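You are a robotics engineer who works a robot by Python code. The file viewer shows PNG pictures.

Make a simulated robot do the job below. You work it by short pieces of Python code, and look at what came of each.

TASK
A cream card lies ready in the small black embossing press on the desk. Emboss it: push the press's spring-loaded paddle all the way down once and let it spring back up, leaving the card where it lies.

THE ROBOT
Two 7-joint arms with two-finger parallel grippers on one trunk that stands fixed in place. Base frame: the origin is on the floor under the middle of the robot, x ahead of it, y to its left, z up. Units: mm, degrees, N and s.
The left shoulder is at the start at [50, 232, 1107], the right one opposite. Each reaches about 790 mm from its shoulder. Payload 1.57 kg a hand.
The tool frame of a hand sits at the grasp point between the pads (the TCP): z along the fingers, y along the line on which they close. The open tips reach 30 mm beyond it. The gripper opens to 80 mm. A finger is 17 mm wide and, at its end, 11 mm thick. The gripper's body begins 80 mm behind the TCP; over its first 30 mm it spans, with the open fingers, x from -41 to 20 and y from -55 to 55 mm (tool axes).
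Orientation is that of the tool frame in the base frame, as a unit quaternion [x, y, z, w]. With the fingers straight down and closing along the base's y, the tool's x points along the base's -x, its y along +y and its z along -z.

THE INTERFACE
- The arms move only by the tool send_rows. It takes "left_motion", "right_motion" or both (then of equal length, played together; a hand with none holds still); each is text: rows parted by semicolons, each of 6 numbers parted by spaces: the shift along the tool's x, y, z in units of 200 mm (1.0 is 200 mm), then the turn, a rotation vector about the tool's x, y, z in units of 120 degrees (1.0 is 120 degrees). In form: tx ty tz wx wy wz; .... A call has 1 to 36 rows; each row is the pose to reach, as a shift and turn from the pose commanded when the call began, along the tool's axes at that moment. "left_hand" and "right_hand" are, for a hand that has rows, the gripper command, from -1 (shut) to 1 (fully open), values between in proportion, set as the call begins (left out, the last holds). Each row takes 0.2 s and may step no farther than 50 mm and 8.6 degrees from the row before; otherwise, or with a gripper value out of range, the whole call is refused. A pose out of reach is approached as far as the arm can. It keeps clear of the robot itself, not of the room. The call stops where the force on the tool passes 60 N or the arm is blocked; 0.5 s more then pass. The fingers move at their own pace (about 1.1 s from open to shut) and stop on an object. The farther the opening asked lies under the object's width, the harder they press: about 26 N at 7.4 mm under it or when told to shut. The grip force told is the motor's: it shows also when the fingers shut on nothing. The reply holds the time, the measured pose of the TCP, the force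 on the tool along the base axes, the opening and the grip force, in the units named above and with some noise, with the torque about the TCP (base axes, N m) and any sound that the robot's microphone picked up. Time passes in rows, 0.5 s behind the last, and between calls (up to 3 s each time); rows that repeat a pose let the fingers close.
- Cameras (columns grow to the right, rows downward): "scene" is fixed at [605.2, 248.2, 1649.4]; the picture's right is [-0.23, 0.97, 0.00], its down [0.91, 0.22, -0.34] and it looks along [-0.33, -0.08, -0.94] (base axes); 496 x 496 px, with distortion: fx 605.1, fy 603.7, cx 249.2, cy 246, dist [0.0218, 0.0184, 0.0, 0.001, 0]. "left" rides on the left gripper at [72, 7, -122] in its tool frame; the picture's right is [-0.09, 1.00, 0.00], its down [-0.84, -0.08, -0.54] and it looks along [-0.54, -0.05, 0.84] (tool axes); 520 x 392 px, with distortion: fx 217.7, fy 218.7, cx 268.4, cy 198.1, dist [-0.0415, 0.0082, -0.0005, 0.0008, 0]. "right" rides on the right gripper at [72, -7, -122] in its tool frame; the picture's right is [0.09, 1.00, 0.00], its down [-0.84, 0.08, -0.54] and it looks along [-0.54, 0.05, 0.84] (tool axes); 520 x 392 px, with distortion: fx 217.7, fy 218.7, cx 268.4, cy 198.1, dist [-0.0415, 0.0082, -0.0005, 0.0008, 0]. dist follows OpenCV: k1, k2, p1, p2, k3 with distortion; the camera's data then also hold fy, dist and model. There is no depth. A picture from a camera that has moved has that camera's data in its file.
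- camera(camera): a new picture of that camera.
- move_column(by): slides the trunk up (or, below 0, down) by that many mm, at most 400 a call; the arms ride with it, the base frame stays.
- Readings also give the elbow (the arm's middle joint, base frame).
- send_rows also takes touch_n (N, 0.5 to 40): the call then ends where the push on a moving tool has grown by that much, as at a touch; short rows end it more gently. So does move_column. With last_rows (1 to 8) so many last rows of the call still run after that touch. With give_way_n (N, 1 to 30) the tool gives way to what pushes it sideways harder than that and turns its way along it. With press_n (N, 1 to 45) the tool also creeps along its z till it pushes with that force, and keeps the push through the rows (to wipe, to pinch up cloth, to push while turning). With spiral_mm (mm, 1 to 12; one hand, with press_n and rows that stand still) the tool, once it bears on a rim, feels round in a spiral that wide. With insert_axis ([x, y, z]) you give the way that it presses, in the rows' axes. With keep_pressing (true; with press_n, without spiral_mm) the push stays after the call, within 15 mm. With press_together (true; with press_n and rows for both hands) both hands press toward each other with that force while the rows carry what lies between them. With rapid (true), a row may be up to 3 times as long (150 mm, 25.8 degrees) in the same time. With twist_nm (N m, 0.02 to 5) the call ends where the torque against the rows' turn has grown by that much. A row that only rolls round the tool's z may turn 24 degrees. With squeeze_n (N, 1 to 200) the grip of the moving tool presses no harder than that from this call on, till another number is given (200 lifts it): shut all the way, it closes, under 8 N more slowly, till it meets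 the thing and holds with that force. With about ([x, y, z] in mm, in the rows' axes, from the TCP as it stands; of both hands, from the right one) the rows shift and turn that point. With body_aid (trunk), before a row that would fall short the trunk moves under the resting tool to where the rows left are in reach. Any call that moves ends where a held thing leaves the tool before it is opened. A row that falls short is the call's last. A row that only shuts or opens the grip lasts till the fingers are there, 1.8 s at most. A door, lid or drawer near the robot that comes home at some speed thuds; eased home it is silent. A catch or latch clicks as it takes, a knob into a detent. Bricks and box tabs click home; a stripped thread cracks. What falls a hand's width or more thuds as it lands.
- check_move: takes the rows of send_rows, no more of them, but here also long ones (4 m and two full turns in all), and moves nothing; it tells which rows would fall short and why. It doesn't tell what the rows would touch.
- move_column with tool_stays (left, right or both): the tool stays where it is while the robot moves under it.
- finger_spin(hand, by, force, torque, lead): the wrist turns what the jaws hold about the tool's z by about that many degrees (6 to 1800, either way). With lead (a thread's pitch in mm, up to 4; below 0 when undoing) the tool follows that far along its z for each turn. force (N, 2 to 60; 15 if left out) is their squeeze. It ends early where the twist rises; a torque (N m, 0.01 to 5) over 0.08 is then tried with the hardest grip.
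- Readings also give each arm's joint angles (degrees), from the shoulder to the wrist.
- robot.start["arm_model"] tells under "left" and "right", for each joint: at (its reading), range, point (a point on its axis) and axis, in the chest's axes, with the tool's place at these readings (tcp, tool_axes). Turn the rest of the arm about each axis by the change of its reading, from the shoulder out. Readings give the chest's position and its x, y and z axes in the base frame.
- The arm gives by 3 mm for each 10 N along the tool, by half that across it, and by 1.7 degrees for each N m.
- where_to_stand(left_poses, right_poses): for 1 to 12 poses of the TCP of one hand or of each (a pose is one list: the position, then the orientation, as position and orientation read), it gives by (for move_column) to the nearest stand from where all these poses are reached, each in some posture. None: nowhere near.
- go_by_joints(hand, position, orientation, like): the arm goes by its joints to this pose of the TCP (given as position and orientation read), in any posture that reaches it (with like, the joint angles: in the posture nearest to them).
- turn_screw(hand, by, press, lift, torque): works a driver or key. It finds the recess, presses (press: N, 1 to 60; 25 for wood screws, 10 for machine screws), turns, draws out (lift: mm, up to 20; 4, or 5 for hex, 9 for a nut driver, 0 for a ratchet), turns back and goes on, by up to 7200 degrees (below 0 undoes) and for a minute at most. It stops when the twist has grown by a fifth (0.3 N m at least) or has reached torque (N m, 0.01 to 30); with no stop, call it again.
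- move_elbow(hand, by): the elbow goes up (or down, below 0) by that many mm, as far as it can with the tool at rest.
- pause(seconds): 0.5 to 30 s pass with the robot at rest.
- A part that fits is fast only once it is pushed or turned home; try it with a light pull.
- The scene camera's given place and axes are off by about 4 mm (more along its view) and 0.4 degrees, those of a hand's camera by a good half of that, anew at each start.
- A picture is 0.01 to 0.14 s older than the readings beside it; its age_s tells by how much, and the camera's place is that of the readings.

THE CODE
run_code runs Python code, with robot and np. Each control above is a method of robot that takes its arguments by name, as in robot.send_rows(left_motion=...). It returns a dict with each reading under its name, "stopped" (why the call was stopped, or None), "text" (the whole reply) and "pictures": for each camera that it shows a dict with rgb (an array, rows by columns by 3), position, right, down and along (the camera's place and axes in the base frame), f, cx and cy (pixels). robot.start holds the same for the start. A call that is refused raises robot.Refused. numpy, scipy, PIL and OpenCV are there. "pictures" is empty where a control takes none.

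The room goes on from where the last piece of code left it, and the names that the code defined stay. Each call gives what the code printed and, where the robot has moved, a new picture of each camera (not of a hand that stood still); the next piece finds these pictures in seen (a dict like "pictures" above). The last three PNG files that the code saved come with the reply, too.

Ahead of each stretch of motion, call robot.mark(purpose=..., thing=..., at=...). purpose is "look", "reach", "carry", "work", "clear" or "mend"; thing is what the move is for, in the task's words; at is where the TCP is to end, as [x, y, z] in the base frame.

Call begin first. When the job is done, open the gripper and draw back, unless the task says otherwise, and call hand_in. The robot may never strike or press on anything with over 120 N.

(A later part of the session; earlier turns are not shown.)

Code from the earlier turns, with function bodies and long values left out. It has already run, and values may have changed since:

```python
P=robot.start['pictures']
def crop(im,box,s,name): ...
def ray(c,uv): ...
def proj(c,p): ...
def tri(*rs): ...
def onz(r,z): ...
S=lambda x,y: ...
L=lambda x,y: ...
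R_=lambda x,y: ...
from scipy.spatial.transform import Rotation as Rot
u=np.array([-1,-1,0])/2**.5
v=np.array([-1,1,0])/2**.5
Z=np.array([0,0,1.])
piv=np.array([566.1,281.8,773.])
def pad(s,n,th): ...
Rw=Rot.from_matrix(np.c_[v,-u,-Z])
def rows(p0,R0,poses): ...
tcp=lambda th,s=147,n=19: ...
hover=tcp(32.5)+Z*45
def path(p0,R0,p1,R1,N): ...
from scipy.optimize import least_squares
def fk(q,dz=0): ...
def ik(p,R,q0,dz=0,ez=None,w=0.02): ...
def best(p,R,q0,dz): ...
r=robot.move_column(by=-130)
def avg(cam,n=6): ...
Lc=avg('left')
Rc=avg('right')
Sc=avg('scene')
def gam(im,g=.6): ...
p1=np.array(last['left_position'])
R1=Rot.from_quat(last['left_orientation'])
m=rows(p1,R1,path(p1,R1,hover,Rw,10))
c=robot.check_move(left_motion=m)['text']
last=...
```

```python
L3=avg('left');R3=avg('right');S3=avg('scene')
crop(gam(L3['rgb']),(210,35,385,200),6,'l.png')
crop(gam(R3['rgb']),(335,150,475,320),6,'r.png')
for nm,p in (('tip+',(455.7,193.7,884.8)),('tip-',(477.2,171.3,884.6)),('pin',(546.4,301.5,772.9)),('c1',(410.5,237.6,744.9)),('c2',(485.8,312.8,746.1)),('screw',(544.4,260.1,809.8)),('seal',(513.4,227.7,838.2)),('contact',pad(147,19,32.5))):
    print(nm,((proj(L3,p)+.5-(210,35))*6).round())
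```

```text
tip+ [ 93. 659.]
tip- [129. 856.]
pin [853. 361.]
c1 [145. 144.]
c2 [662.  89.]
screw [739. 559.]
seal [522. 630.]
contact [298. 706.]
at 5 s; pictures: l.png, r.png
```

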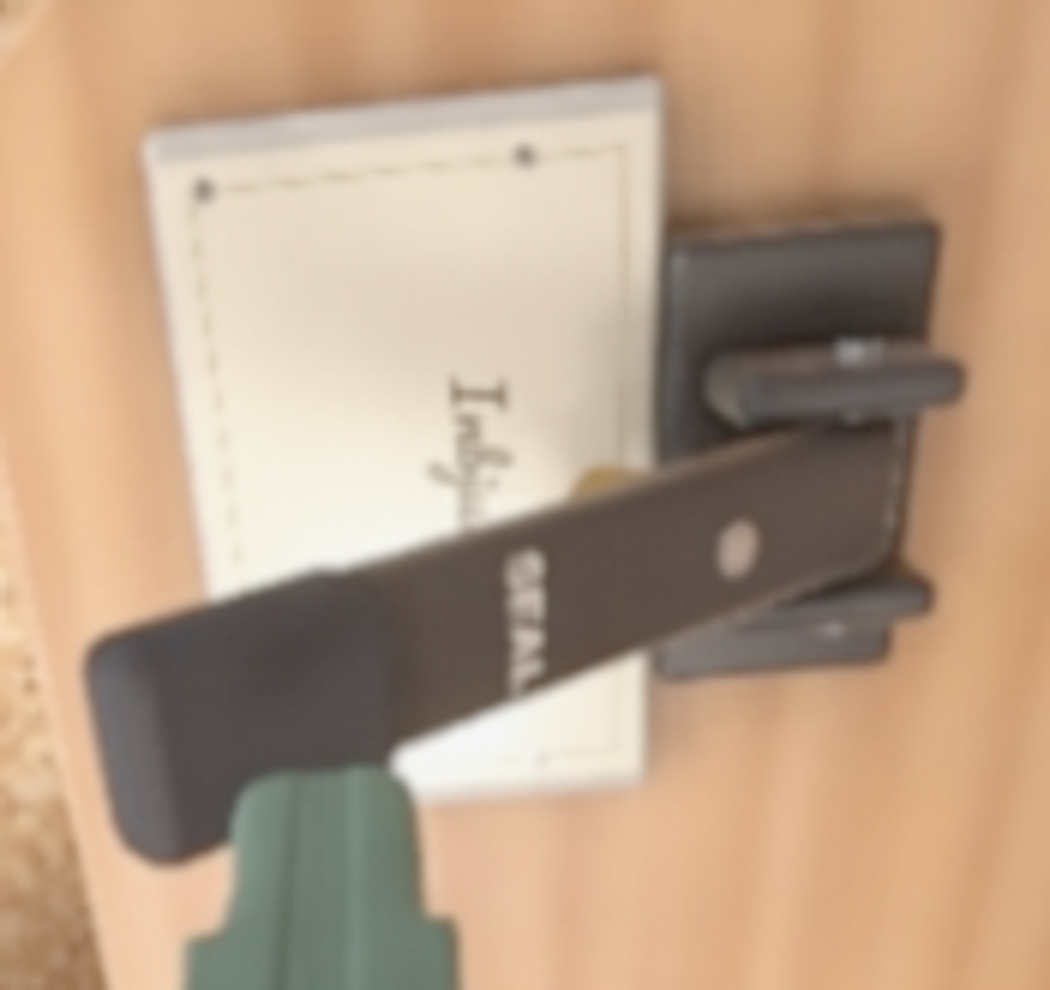

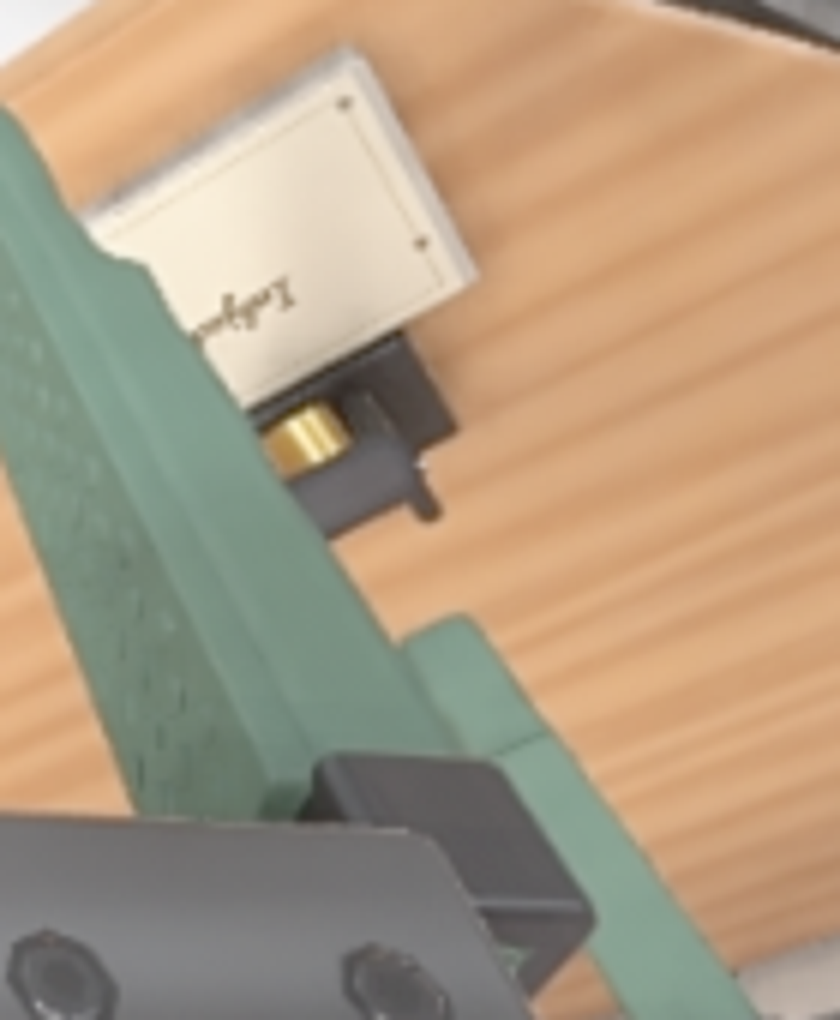

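```python
views={'S':(S3,(165,315),6),'L1':(P['left'],(140,85),8),'R1':(P['right'],(300,120),8),'L2':(Lc,(100,105),7),'R2':(Rc,(335,150),10),'L3':(L3,(210,35),6)}
obs={'c1':dict(S=(637,95),L1=(497,128),R1=(549,143),L2=(577,60),R2=(578,72),L3=(143,134)),
'c2':dict(S=(872,461),L1=(817,381),R1=(695,397),L2=(947,333),R2=(793,460),L3=(660,73)),
'c3':dict(S=(98,428),R1=(106,433),L2=(315,520)),
'c4':dict(S=(322,818),L3=(645,785)),
'd1':dict(S=(622,151),R1=(535,195),R2=(569,171),L3=(204,190),L2=(586,131),L1=(508,190)),
'd2':dict(S=(770,384),R1=(630,355),R2=(696,404),L3=(525,155)),
'd4':dict(S=(299,685),L3=(540,760)),
'screw':dict(S=(617,634),L1=(635,682),R1=(556,641),L3=(738,549)),
'seal':dict(S=(513,440),L1=(465,635),L3=(527,622)),
'pin+':dict(S=(787,694),L1=(802,626),L2=(932,600),L3=(858,349)),
'pin-':dict(S=(584,833),L3=(835,631)),
'tip+':dict(S=(420,112),L1=(180,487),L2=(140,537),L3=(90,648)),
'tip-':dict(S=(288,188),L1=(118,590),L2=(84,660),L3=(135,850)),
'g+':dict(S=(512,290),L3=(378,585),L2=(405,580)),
}
names=list(obs)
def px(vw,xy):
    c,o,s=views[vw];return np.array(o)+np.array(xy)/s-.5
X0=np.array([tri(*[ray(views[w][0],px(w,xy)) for w,xy in obs[n].items()])[0] for n in names])
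def adj(c,d):
    B=np.c_[c['right'],c['down'],c['along']];B2=B@Rot.from_rotvec(np.radians(d[3:])).as_matrix()
    e=dict(c);e.update(position=c['position']+B@d[:3],right=B2[:,0],down=B2[:,1],along=B2[:,2]);return e
def res(x):
    X=x[:3*len(names)].reshape(-1,3);D=x[3*len(names):].reshape(3,6);r=[]
    cams={w:adj(views[w][0],D['SLR'.index(w[0])]) for w in views}
    for n,p in zip(names,X):
        for w,xy in obs[n].items():r+=list((proj(cams[w],p)-px(w,xy))/(1.5 if n[0] in 'tg' else .6))
    r+=list((D/np.array([[3,3,5,.3,.3,.3],[1.7]*3+[.2]*3,[1.7]*3+[.2]*3])).ravel())
    return r
s=least_squares(res,np.r_[X0.ravel(),np.zeros(18)])
X=dict(zip(names,s.x[:3*len(names)].reshape(-1,3)));D=s.x[3*len(names):].reshape(3,6);print(D.round(2),s.cost)
for n in names:
    d=X[n]-piv;print(n,X[n].round(1),'h,v,z',round(d@u,1),round(d@v,1),round(d[2],1))
```

```text
[[-0.12 -0.68 -4.97  0.    0.3   0.06]
 [-0.2  -1.15 -0.69 -0.08  0.21  0.2 ]
 [-0.51 -0.98 -0.01  0.13 -0.04 -0.17]] 20.07907660977842
c1 [409.  239.9 735.2] h,v,z 140.7 81.4 -37.8
c2 [485.3 316.9 739. ] h,v,z 32.3 81.9 -34.0
c3 [521.8 127.9 733.9] h,v,z 140.1 -77.5 -39.1
c4 [597.4 204.8 741.8] h,v,z 32.3 -76.6 -31.2
d1 [425.  240.  741.6] h,v,z 129.3 70.2 -31.4
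d2 [473.4 288.1 741.7] h,v,z 61.1 70.0 -31.3
d4 [569.6 192.3 744.6] h,v,z 60.8 -65.7 -28.4
screw [544.8 262.5 805.3] h,v,z 28.8 1.4 32.3
seal [512.6 230.9 839.6] h,v,z 73.8 1.8 66.6
pin+ [546.8 305.5 769.7] h,v,z -3.1 30.4 -3.3
pin- [587.2 264.9 775.3] h,v,z -2.9 -26.9 2.3
tip+ [454.7 195.8 882.4] h,v,z 139.6 18.0 109.4
tip- [477.6 173.2 882.3] h,v,z 139.4 -14.2 109.3
g+ [484.3 222.8 854.9] h,v,z 99.6 16.2 81.9
at 5 s; pictures: none, as the robot has not moved
```

```python
rs=[robot.camera(camera='left') for _ in range(5)]
pc=np.mean([x['left_position'] for x in rs],0) if 'left_position' in rs[0] else np.array(last['left_position'])
print(pc)
piv=np.array([566.1,281.8,773.])-3*u+1.8*v-0.5*Z
# centre of the finger's rounded leading edge (r about 4 mm) rides on the grip at s=151
tcp=lambda th:pad(151,15+4,th)-u*7+Z*26
ths=np.linspace(34.5,12,12)
a=tcp(34.5)
ps=[pc+(a-pc)*k/9 for k in range(1,10)]+[tcp(t) for t in ths[1:]]
print(np.round(ps,1)[[0,8,-1]])
m=rows(pc,Rw,[(p,Rw) for p in ps])
c=robot.check_move(left_motion=rows(pc,Rw,[(p,Rw) for p in ps+[tcp(t) for t in (8,4,0,-4,-8)]]))['text'];print(c)
if 'every row' in c:
    robot.mark(purpose='work',thing="the press's paddle",at=[round(float(x)) for x in tcp(0)])
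    last=robot.send_rows(left_motion=m,touch_n=25)
    cmd=ps[-1]
    print(last['text'])
    crop(gam(last['pictures']['left']['rgb']),(190,20,450,230),4,'l.png')
```

```text
[491.3 207.5 942.8]
[[491.3 207.8 938. ]
 [491.5 209.8 899.7]
 [470.3 188.5 848.5]]
every row is in reach
time_s: 9.1
left_position: [472.0, 189.6, 848.9]
left_orientation: [0.381, 0.924, 0.001, -0.001]
left_contact_force: [-0.4, 1.4, 1.1]
left_torque: [0.02, -0.01, 0.0]
left_grip_width: 0.0
left_gripper_force: 17.6
left_joint angles: [-61.5, 144.0, 64.9, 91.7, 112.7, -82.8, 4.3]
left_elbow: [274.0, 388.3, 1089.1]
right_position: [347.5, -7.2, 1004.3]
right_orientation: [0.002, 1.0, 0.0, 0.0]
right_contact_force: [0.4, -0.1, -0.6]
right_torque: [-0.02, -0.02, -0.01]
right_grip_width: 80.0
right_gripper_force: 0.0
right_joint angles: [117.4, 11.5, -75.8, 88.7, -62.0, 108.5, -94.7]
right_elbow: [308.2, -274.1, 1116.3]
left joints allow a turn about the tool's z of: [170.0, -170.0]
trunk travel left (down, up): [-145.0, 298.0]
chest position: [1.4, -0.5, 977.1]
chest axes: [[1.0, 0.0, 0.0], [0.0, 1.0, -0.0001], [0.0, 0.0001, 1.0]]
Traceback (most recent call last):
  File "code13", line 19, in <module>
    crop(gam(last['pictures']['left']['rgb']),(190,20,450,230),4,'l.png')
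             ~~~~~~~~~~~~~~~~^^^^^^^^
KeyError: 'left'
at 9 s; pictures: scene, left
```

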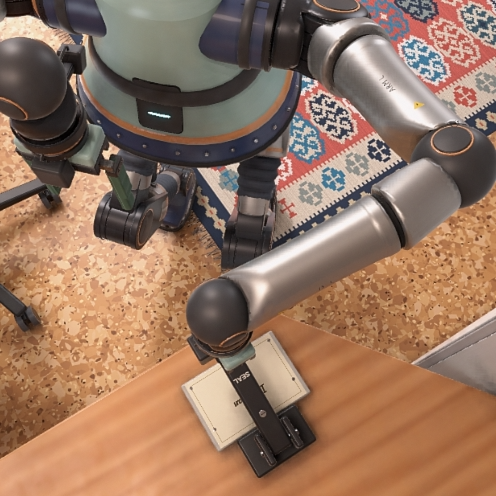

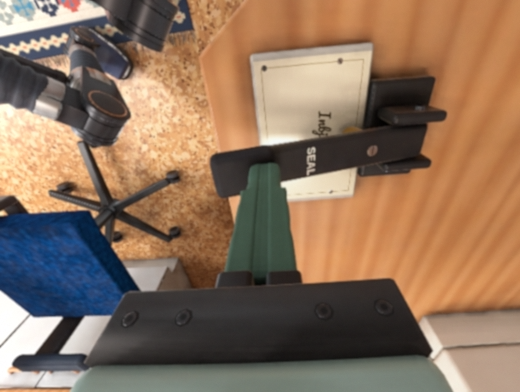

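```python
L4=avg('left');R4=avg('right');S4=avg('scene')
crop(gam(L4['rgb']),(195,25,455,225),4,'l.png')
crop(gam(R4['rgb']),(335,150,455,280),8,'r.png')
crop(gam(S4['rgb']),(165,315,335,485),6,'s.png')
print(last['stopped'])
def sn(p,th=34.5):
    d=p-piv;t=np.radians(th);h=d@u;return h*np.cos(t)+d[2]*np.sin(t),d[2]*np.cos(t)-h*np.sin(t)
for n in ('screw','seal'):
    for th in (16,12,8,0):
        p=pad(*sn(X[n]),th);print(n,th,((proj(adj(L4,D[1]),p)+.5-(195,25))*4).round(),((proj(adj(S4,D[0]),p)+.5-(165,315))*6).round())
```

```text
None
screw 16 [737. 505.] [595. 601.]
screw 12 [725. 500.] [591. 597.]
screw 8 [714. 496.] [588. 594.]
screw 0 [695. 487.] [584. 589.]
seal 16 [503. 560.] [472. 388.]
seal 12 [484. 548.] [466. 383.]
seal 8 [468. 535.] [462. 379.]
seal 0 [446. 512.] [456. 377.]
at 9 s; pictures: l.png, r.png, s.png
```

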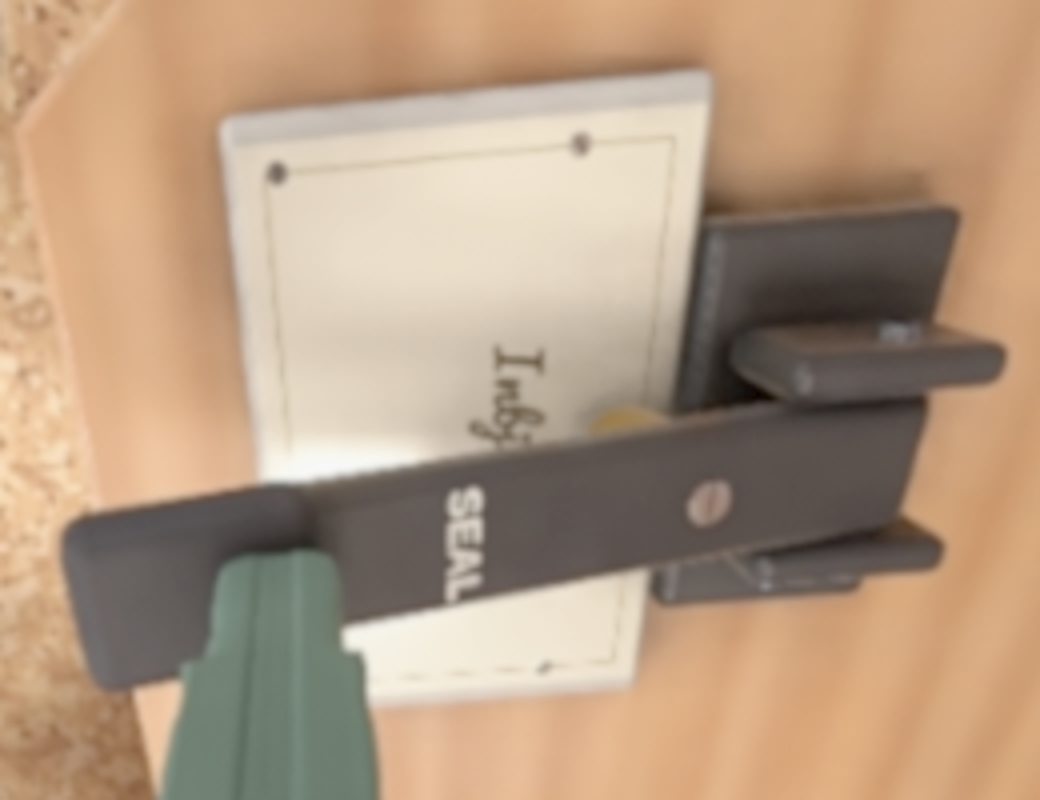

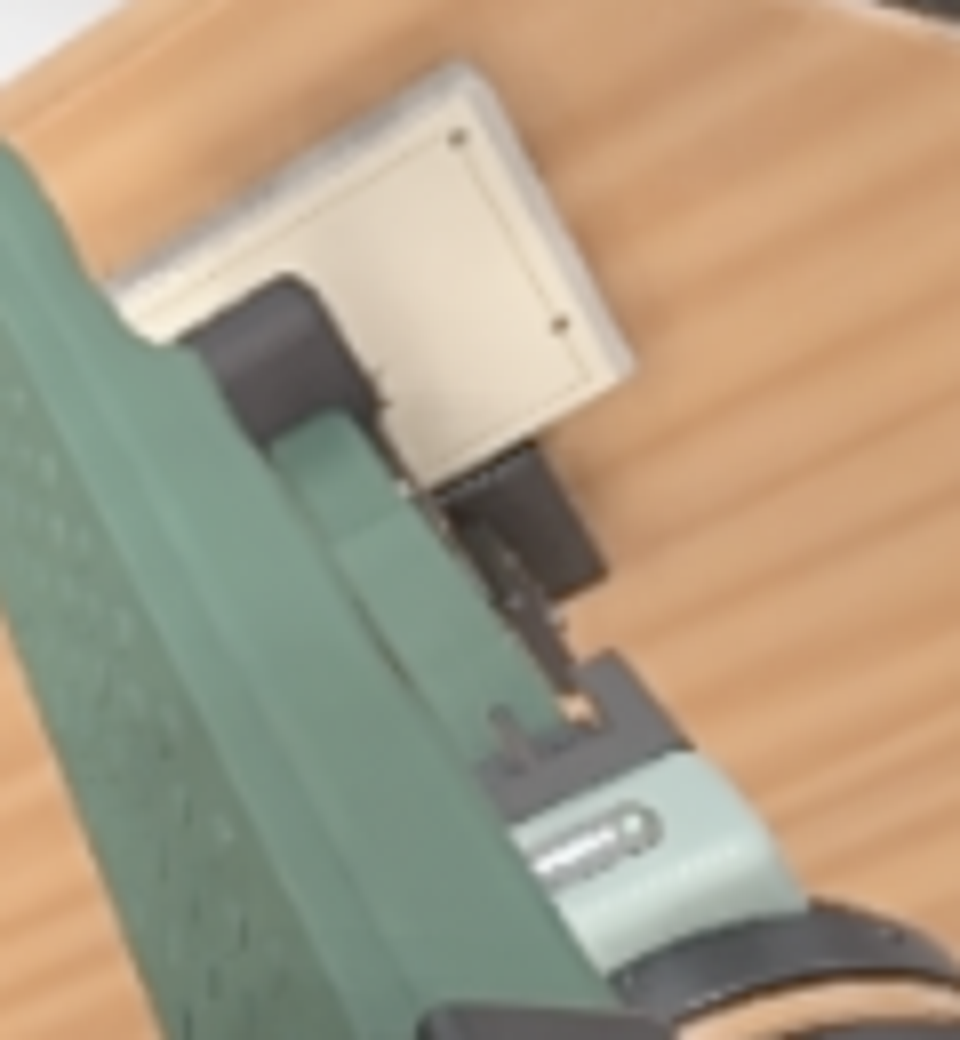

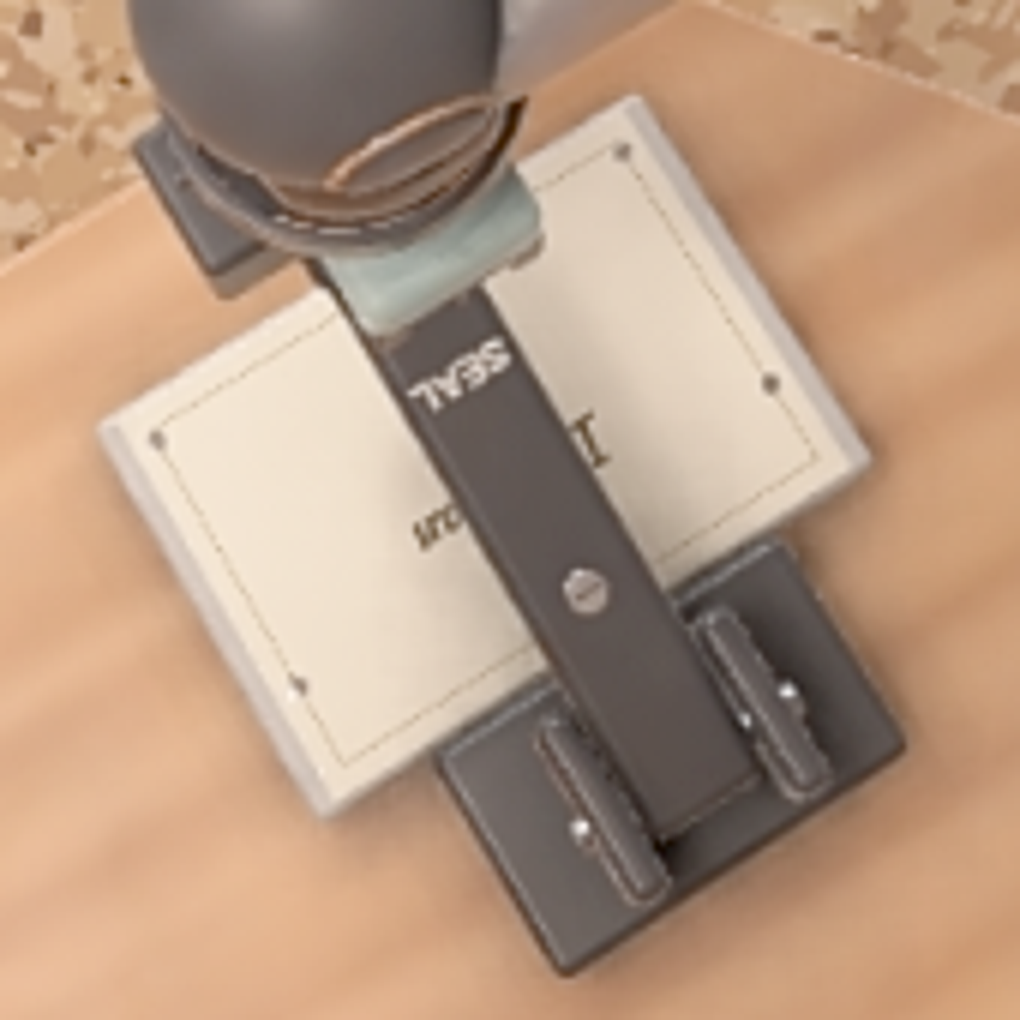

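```python
ths=np.linspace(12,-8,27)[1:]
m=rows(cmd,Rw,[(tcp(t),Rw) for t in ths])
robot.mark(purpose='work',thing="the press's paddle",at=[round(float(x)) for x in tcp(0)])
last=robot.send_rows(left_motion=m,touch_n=15)
print(last['text'])
print([(t,tcp(t).round(1)) for t in (4,0,-4)])
L5=avg('left');S5=avg('scene');R5=avg('right')
crop(gam(L5['rgb']),(195,25,475,225),4,'l.png')
crop(gam(R5['rgb']),(335,150,455,280),8,'r.png')
crop(gam(S5['rgb']),(165,315,335,485),6,'s.png')
```

```text
time_s: 13.8
left_position: [466.3, 182.9, 816.0]
left_orientation: [0.382, 0.924, 0.003, 0.002]
left_contact_force: [0.7, 1.3, 2.0]
left_torque: [0.0, 0.01, 0.0]
left_grip_width: 0.0
left_gripper_force: 18.0
left_joint angles: [-62.5, 144.5, 61.0, 95.2, 111.2, -76.9, 6.6]
left_elbow: [275.7, 391.0, 1086.2]
right_position: [347.5, -7.3, 1004.5]
right_orientation: [0.002, 1.0, 0.0, 0.0]
right_contact_force: [0.0, 0.0, -0.3]
right_torque: [-0.01, 0.0, -0.02]
right_grip_width: 80.0
right_gripper_force: 0.1
right_joint angles: [117.4, 11.6, -75.8, 88.8, -62.1, 108.4, -94.7]
right_elbow: [308.2, -274.1, 1116.3]
left joints allow a turn about the tool's z of: [180.0, -160.0]
trunk travel left (down, up): [-146.0, 297.0]
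chest position: [-0.3, -0.2, 978.0]
chest axes: [[1.0, 0.0, 0.0001], [0.0, 1.0, 0.0], [-0.0001, 0.0, 1.0]]
heard: thud
stopped in row 21 (left hand): the force on the tool changed by as much as was asked; the commanded pose now lies on the row's line, as far along as the tool got
[(4, array([466.3, 184.6, 828. ])), (0, array([465.1, 183.4, 817.5])), (-4, array([464.4, 182.7, 806.9]))]
at 14 s; pictures: scene, left, l.png, r.png, s.png
```

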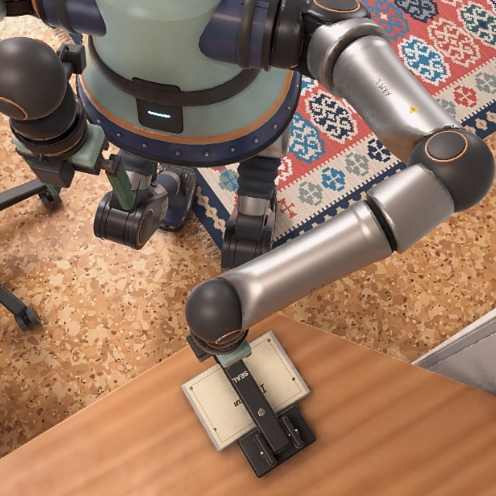

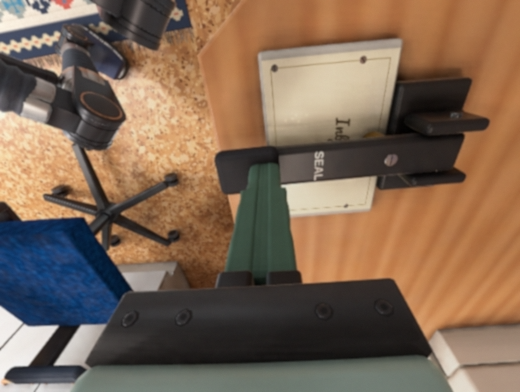

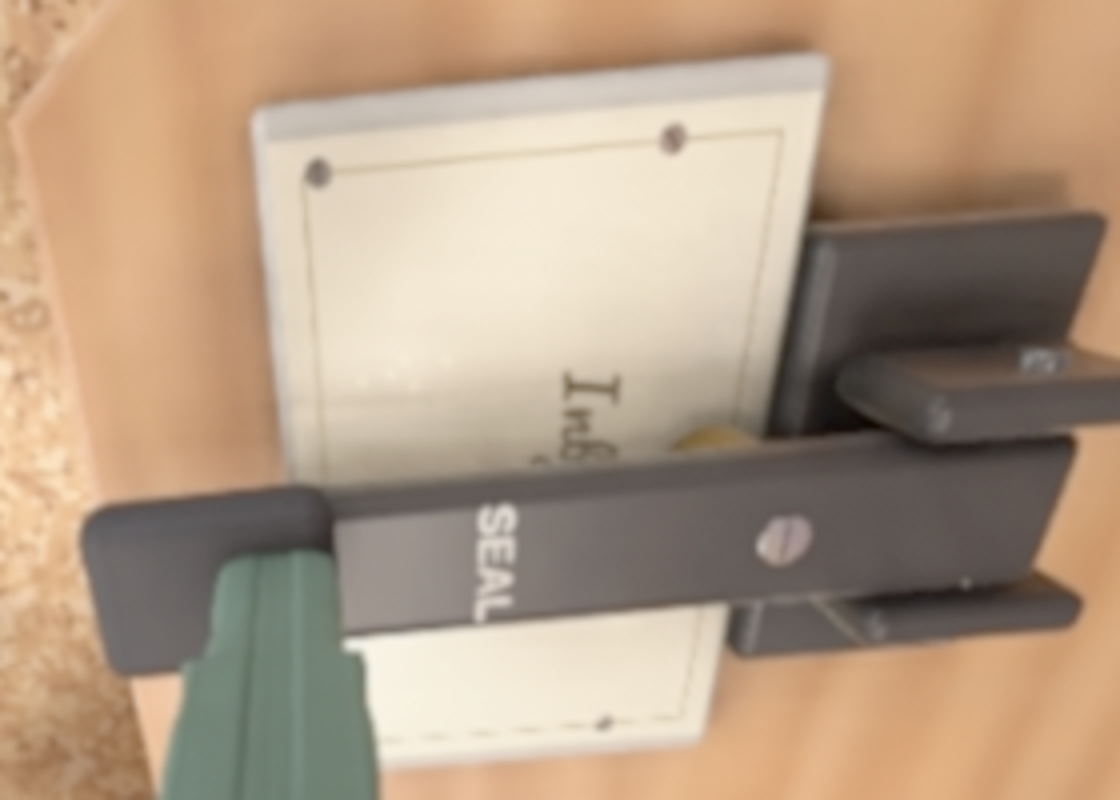

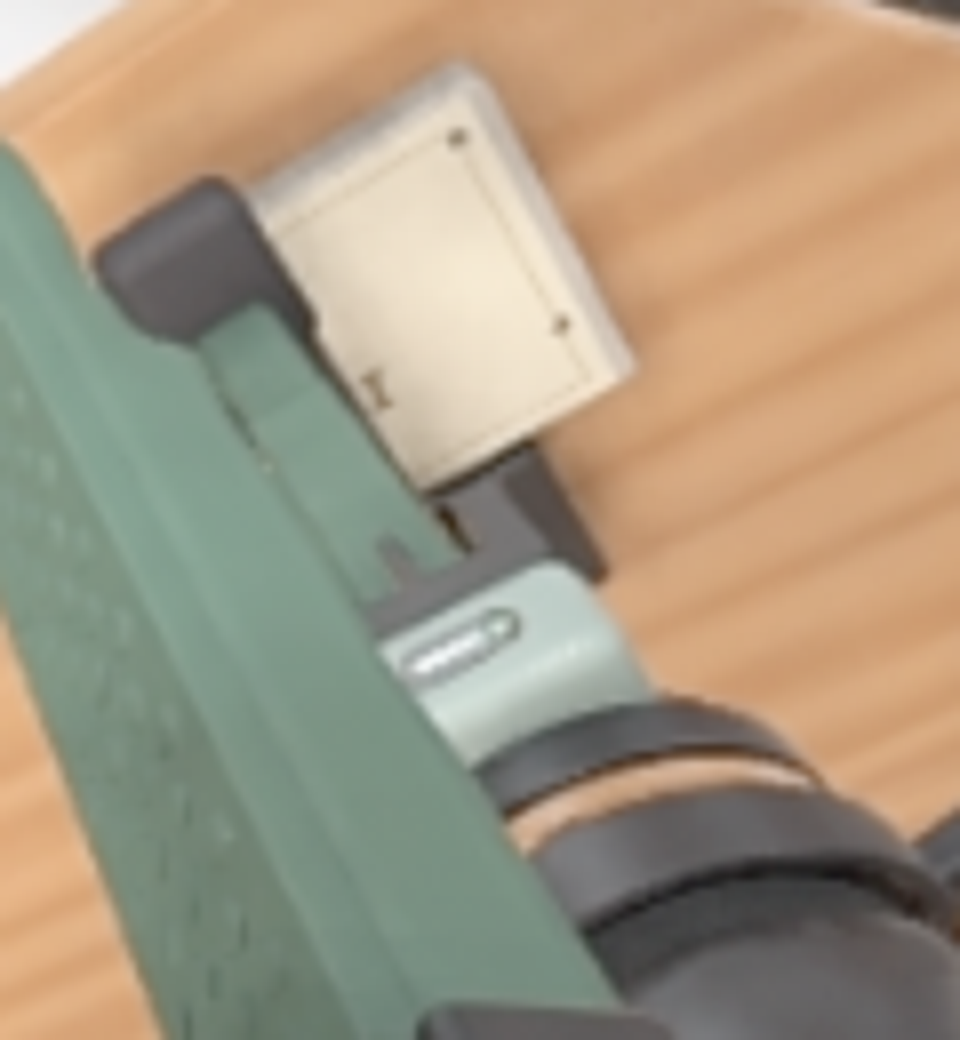

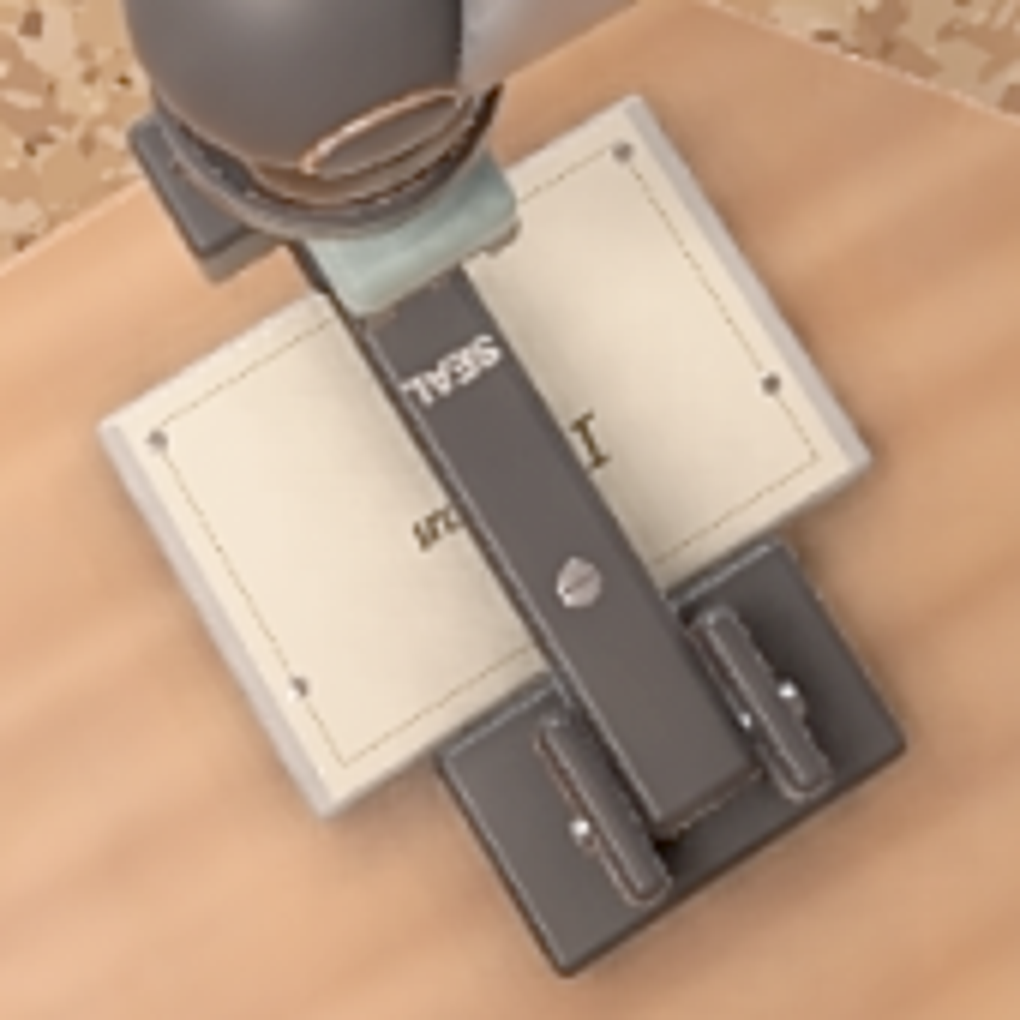

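```python
c5=adj(L5,D[1]);c4=adj(L4,D[1]);c3=adj(L3,D[1])
g=L5['rgb'].astype(float).mean(2)
def edge(g,xs,yf,w=4):
    out=[]
    for x in xs:
        y0=int(round(yf(x)));col=g[y0-w:y0+w+1,x];d=np.abs(np.diff(col))**2
        out.append((x,y0-w+.5+(d*np.arange(len(d))).sum()/d.sum()))
    return np.array(out)
line=lambda a,b:(lambda x:25+(a[1]+((x+.5-195)*4-a[0])*(b[1]-a[1])/(b[0]-a[0]))/4-.5)
far=edge(g,range(292,372),line((345,637),(720,603)))
near=edge(g,range(285,325),line((335,485),(660,452)))
bed=edge(g,range(268,395),line((255,110),(828,55)),3)
Q=np.array([onz(ray(c5,p),741) for p in bed])-piv
k=np.polyfit(Q@u,Q@v,1);print('bed edge yaw',np.degrees(k[0]),k[1])
yaw=k[0];v2=v-u*yaw;v2/=np.linalg.norm(v2);u2=u+v*yaw
for nm,E,vs in (('far',far,(-13,-14,-15,-16)),('near',near,(13,14,15,16))):
  for vv in vs:
    Q=[]
    for p in E:
        o,d=ray(c5,p);t=(vv-(o-piv)@v2)/(d@v2);Q.append(o+d*t-piv)
    Q=np.array(Q);k=np.polyfit(Q@u2,Q[:,2],1);print(nm,vv,'angle',np.degrees(k[0]).round(2),'z',k[1].round(1))
f=lambda c,o,s,xy:ray(c,np.array(o)+np.array(xy)/s-.5)
s5=adj(S5,D[0])
for nm,a,b in (('screw',(784,540),(579,581)),('seal',(496,563),(450,370))):
    p,e=tri(f(c5,(195,25),4,a),f(s5,(165,315),6,b));d=p-piv;print(nm,round(d@u,1),round(d@v,1),d[2].round(1),e)
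print(robot.camera(camera='left')['text'])
```

```text
bed edge yaw 0.07881857179688599 79.23993973148217
far -13 angle 0.6 z 8.9
far -14 angle 0.6 z 7.1
far -15 angle 0.6 z 5.4
far -16 angle 0.6 z 3.6
near 13 angle 0.52 z -6.5
near 14 angle 0.52 z -3.7
near 15 angle 0.52 z -1.0
near 16 angle 0.52 z 1.8
screw 47.5 -0.4 7.3 [0.7, 0.7]
seal 104.4 -0.4 7.4 [0.4, 0.4]
taken
at 14 s; pictures: none, as the robot has not moved
```

```python
pb=np.array(last['left_position'])
robot.mark(purpose='work',thing="the press's paddle",at=[466,183,814])
last=robot.send_rows(left_motion='; '.join('0 0 %.4f 0 0 0'%(d/200) for d in (3,5.5,7.5,8.5)))
print(last['text'])
L6=avg('left');S6=avg('scene')
crop(gam(L6['rgb']),(195,25,475,225),4,'l.png')
crop(gam(S6['rgb']),(165,315,335,485),6,'s.png')
```

```text
time_s: 14.6
left_position: [464.8, 183.3, 815.8]
left_orientation: [0.382, 0.924, 0.003, 0.003]
left_contact_force: [-2.3, 3.4, 18.4]
left_torque: [0.08, 0.13, 0.02]
left_grip_width: 0.0
left_gripper_force: 17.5
left_joint angles: [-62.6, 144.5, 60.9, 95.2, 111.0, -76.6, 6.7]
left_elbow: [275.7, 391.0, 1086.2]
right_position: [346.0, -7.1, 1005.3]
right_orientation: [0.001, 1.0, 0.001, 0.001]
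right_contact_force: [-1.0, -0.6, -0.2]
right_torque: [-0.02, -0.02, 0.0]
right_grip_width: 80.0
right_gripper_force: 0.1
right_joint angles: [117.3, 11.6, -75.9, 88.9, -62.1, 108.3, -94.6]
right_elbow: [310.0, -270.9, 1116.4]
left joints allow a turn about the tool's z of: [180.0, -160.0]
trunk travel left (down, up): [-146.0, 297.0]
chest position: [-1.9, -1.4, 977.8]
chest axes: [[1.0, 0.0, 0.0016], [0.0, 1.0, 0.0003], [-0.0016, -0.0003, 1.0]]
at 15 s; pictures: scene, l.png, s.png
```

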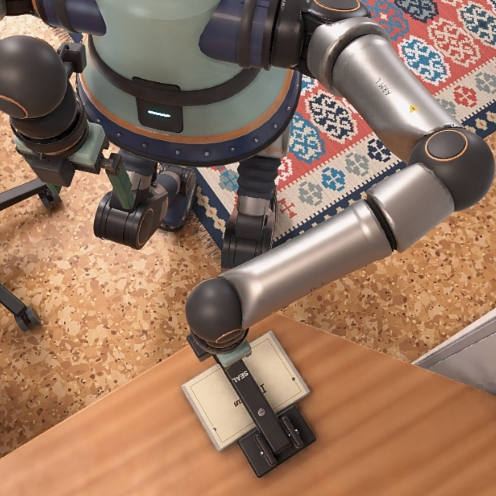

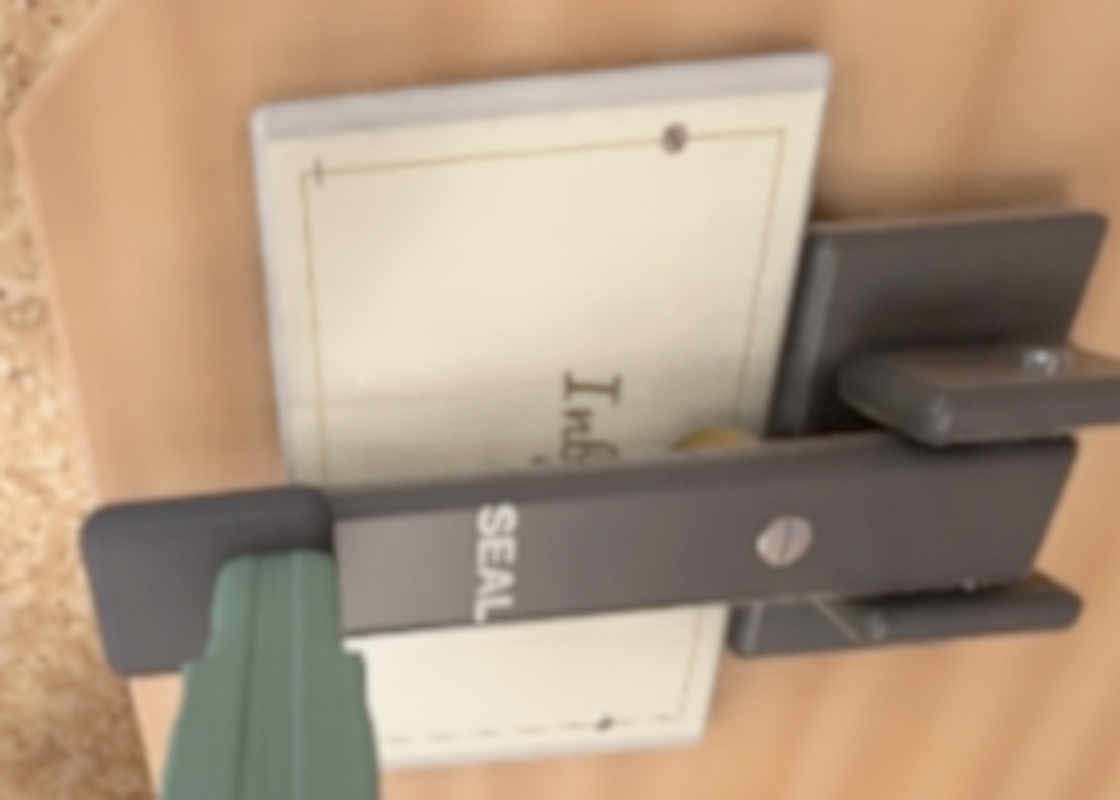

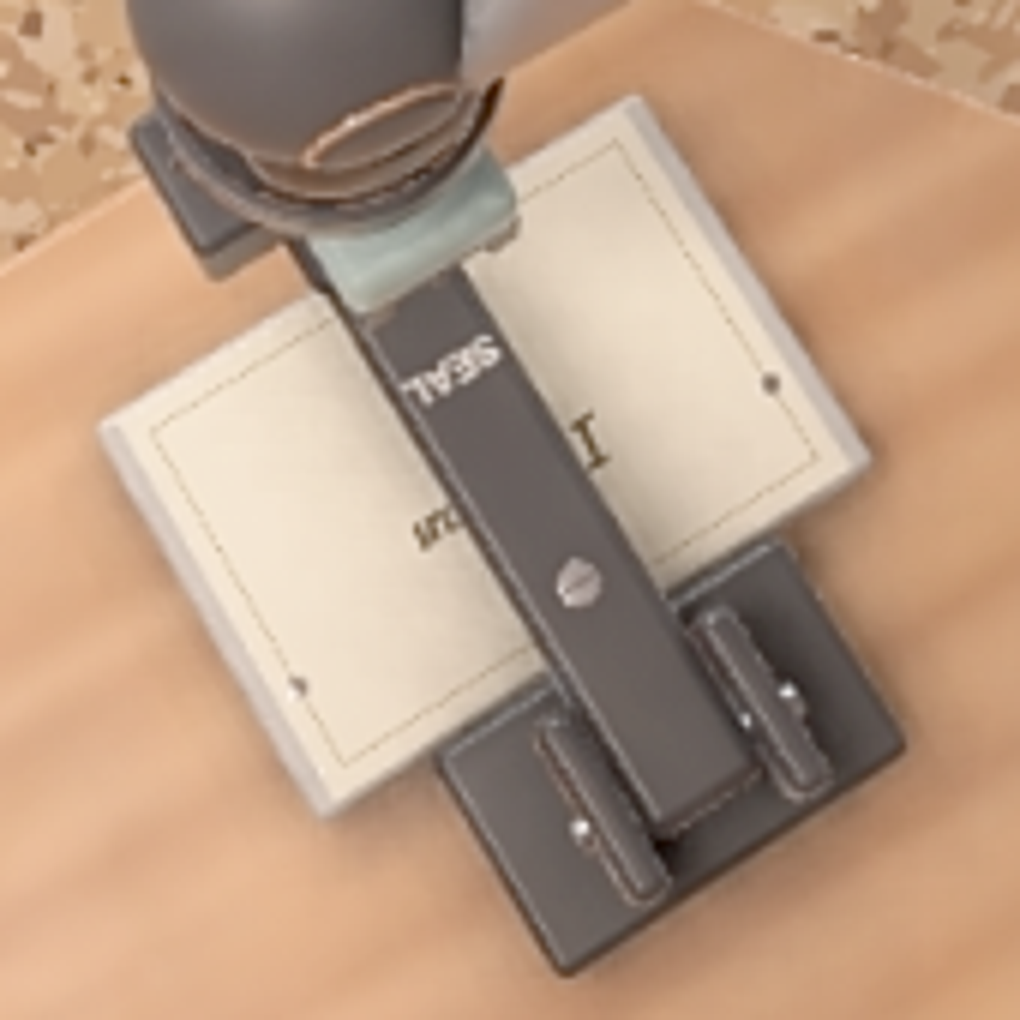

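```python
cmd=np.array([465.5,183.1,807.5])
up=np.array([494.,212.,945.])
ps=[tcp(t) for t in (-1.5,2,7,13,19,25,30,34)]+[tcp(34)+(up-tcp(34))*a for a in (.3,.65,1)]
away=np.array([415.,315.,1000.])
ps2=[up+(away-up)*(1-np.cos(np.pi*i/8))/2+Z*12*np.sin(np.pi*i/8) for i in range(1,9)]
c=robot.check_move(left_motion=rows(cmd,Rw,[(p,Rw) for p in ps+ps2]))['text'];print(c)
if 'every row' in c:
    robot.mark(purpose='clear',thing="the press's paddle",at=[415,315,1000])
    r=robot.send_rows(left_motion=rows(cmd,Rw,[(p,Rw) for p in ps]))
    print(r['stopped'],r['left_position'],r['left_contact_force'],[l for l in r['text'].split('\n') if 'heard' in l])
    if r['stopped'] is None and r['left_position'][2]>935:
        last=robot.send_rows(left_motion=rows(up,Rw,[(p,Rw) for p in ps2]),left_hand=1)
        print(last['text'])
L7=avg('left');S7=avg('scene');R7=avg('right')
cc=proj(L7,piv+u*70).astype(int)
crop(gam(L7['rgb'],1),(cc[0]-80,cc[1]-65,cc[0]+70,cc[1]+65),7,'l.png')
crop(gam(R7['rgb'],1),(335,150,425,245),10,'r.png')
crop(gam(S7['rgb']),(165,315,335,485),6,'s.png')
```

```text
every row is in reach
None [494.5, 209.7, 945.7] [0.0, -0.8, -0.5] []
time_s: 19.2
left_position: [414.3, 316.1, 1000.7]
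left_orientation: [0.382, 0.924, -0.001, 0.0]
left_contact_force: [0.5, 0.0, 0.1]
left_torque: [0.01, -0.02, 0.02]
left_grip_width: 79.9
left_gripper_force: 0.0
left_joint angles: [-37.6, 128.5, 61.2, 89.0, 120.5, -105.0, -11.6]
left_elbow: [180.3, 451.5, 1127.4]
right_position: [347.2, -7.2, 1006.0]
right_orientation: [0.002, 1.0, 0.0, 0.0]
right_contact_force: [0.2, -0.7, 0.1]
right_torque: [-0.04, 0.01, 0.0]
right_grip_width: 80.0
right_gripper_force: 0.0
right_joint angles: [117.4, 11.6, -75.8, 88.8, -62.1, 108.4, -94.7]
right_elbow: [305.5, -273.7, 1116.6]
left joints allow a turn about the tool's z of: [160.0, -200.0]
trunk travel left (down, up): [-146.0, 297.0]
chest position: [-0.4, 0.0, 977.8]
chest axes: [[1.0, 0.0, -0.0001], [0.0, 1.0, 0.0], [0.0001, 0.0, 1.0]]
at 19 s; pictures: scene, left, l.png, r.png, s.png
```

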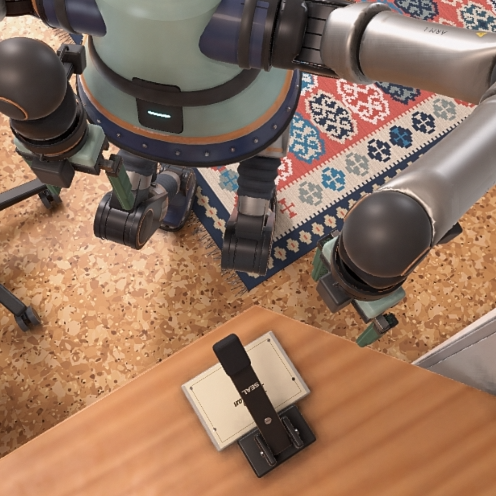

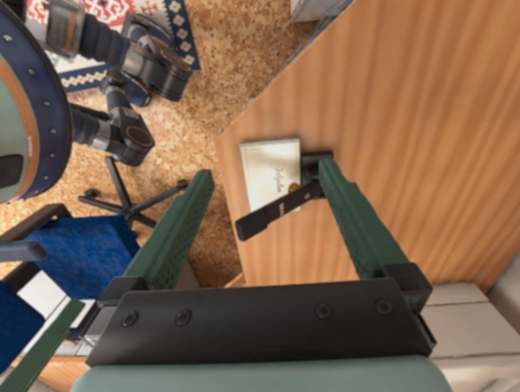

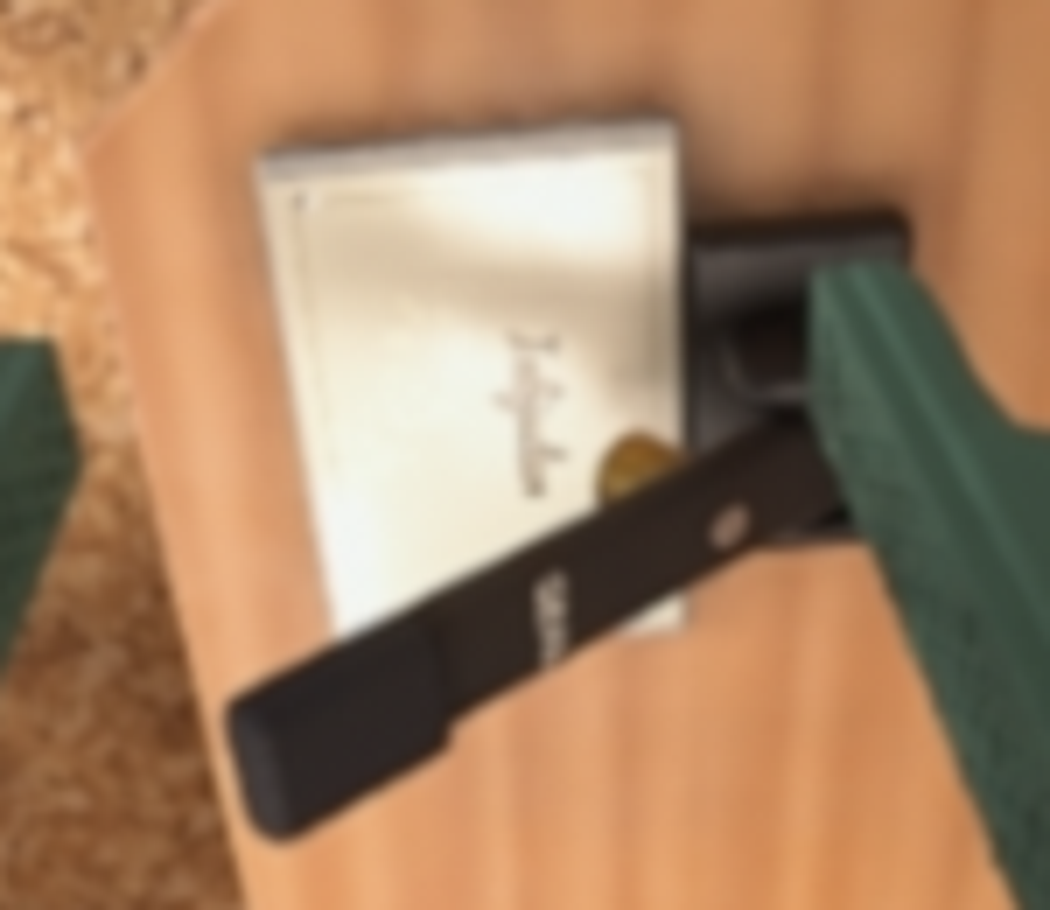

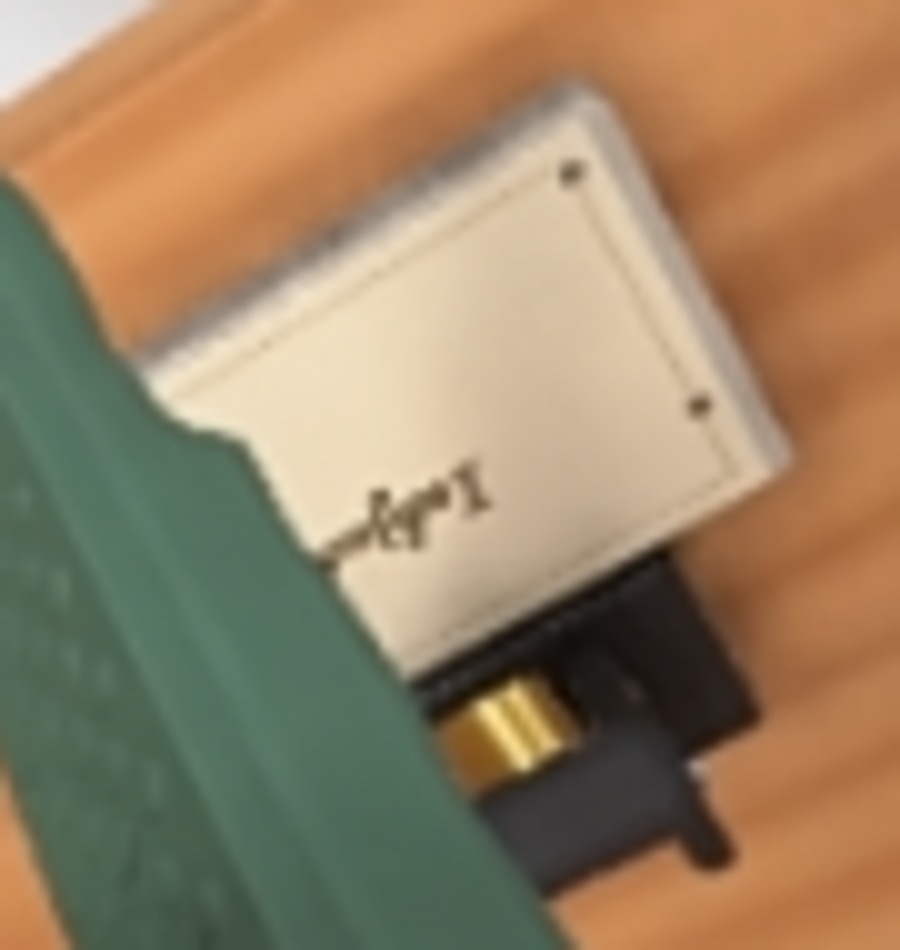

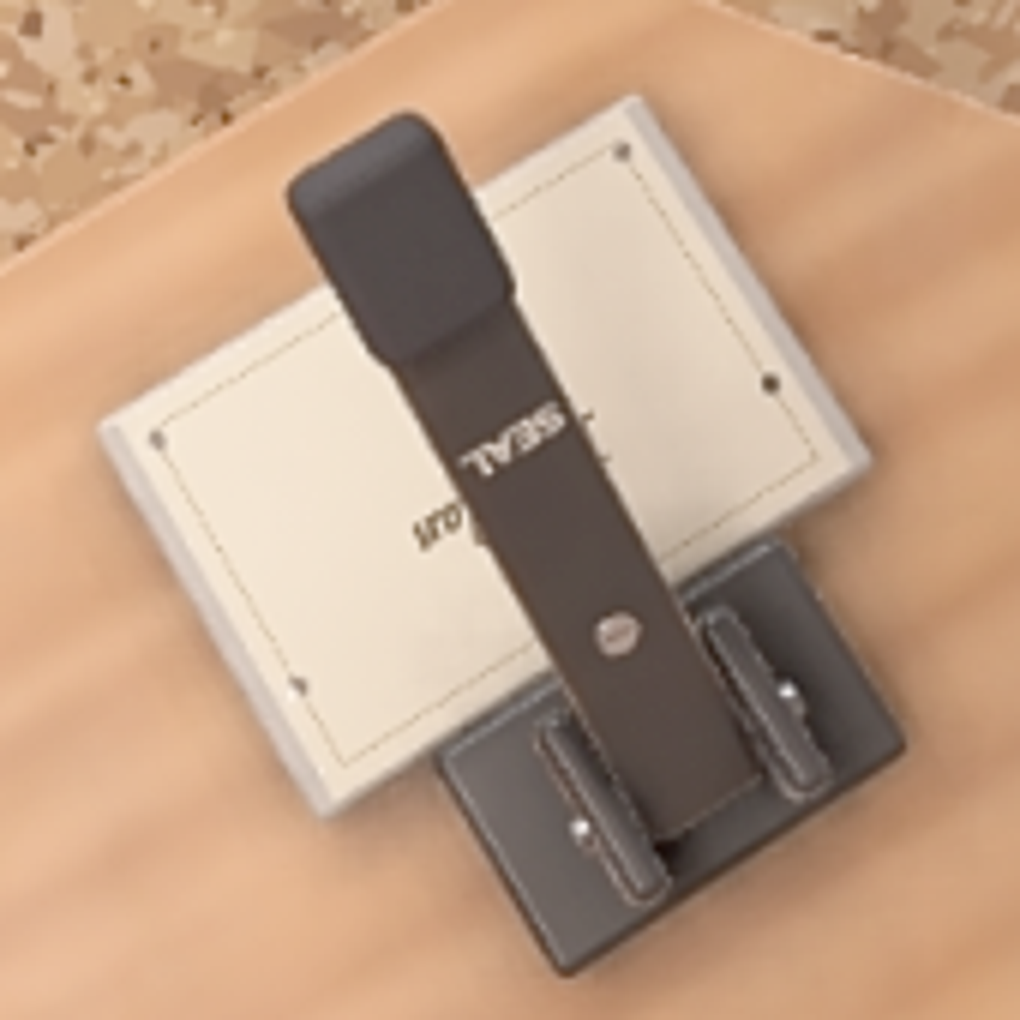

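Request:
hand_in()

```text
Handed in.
```

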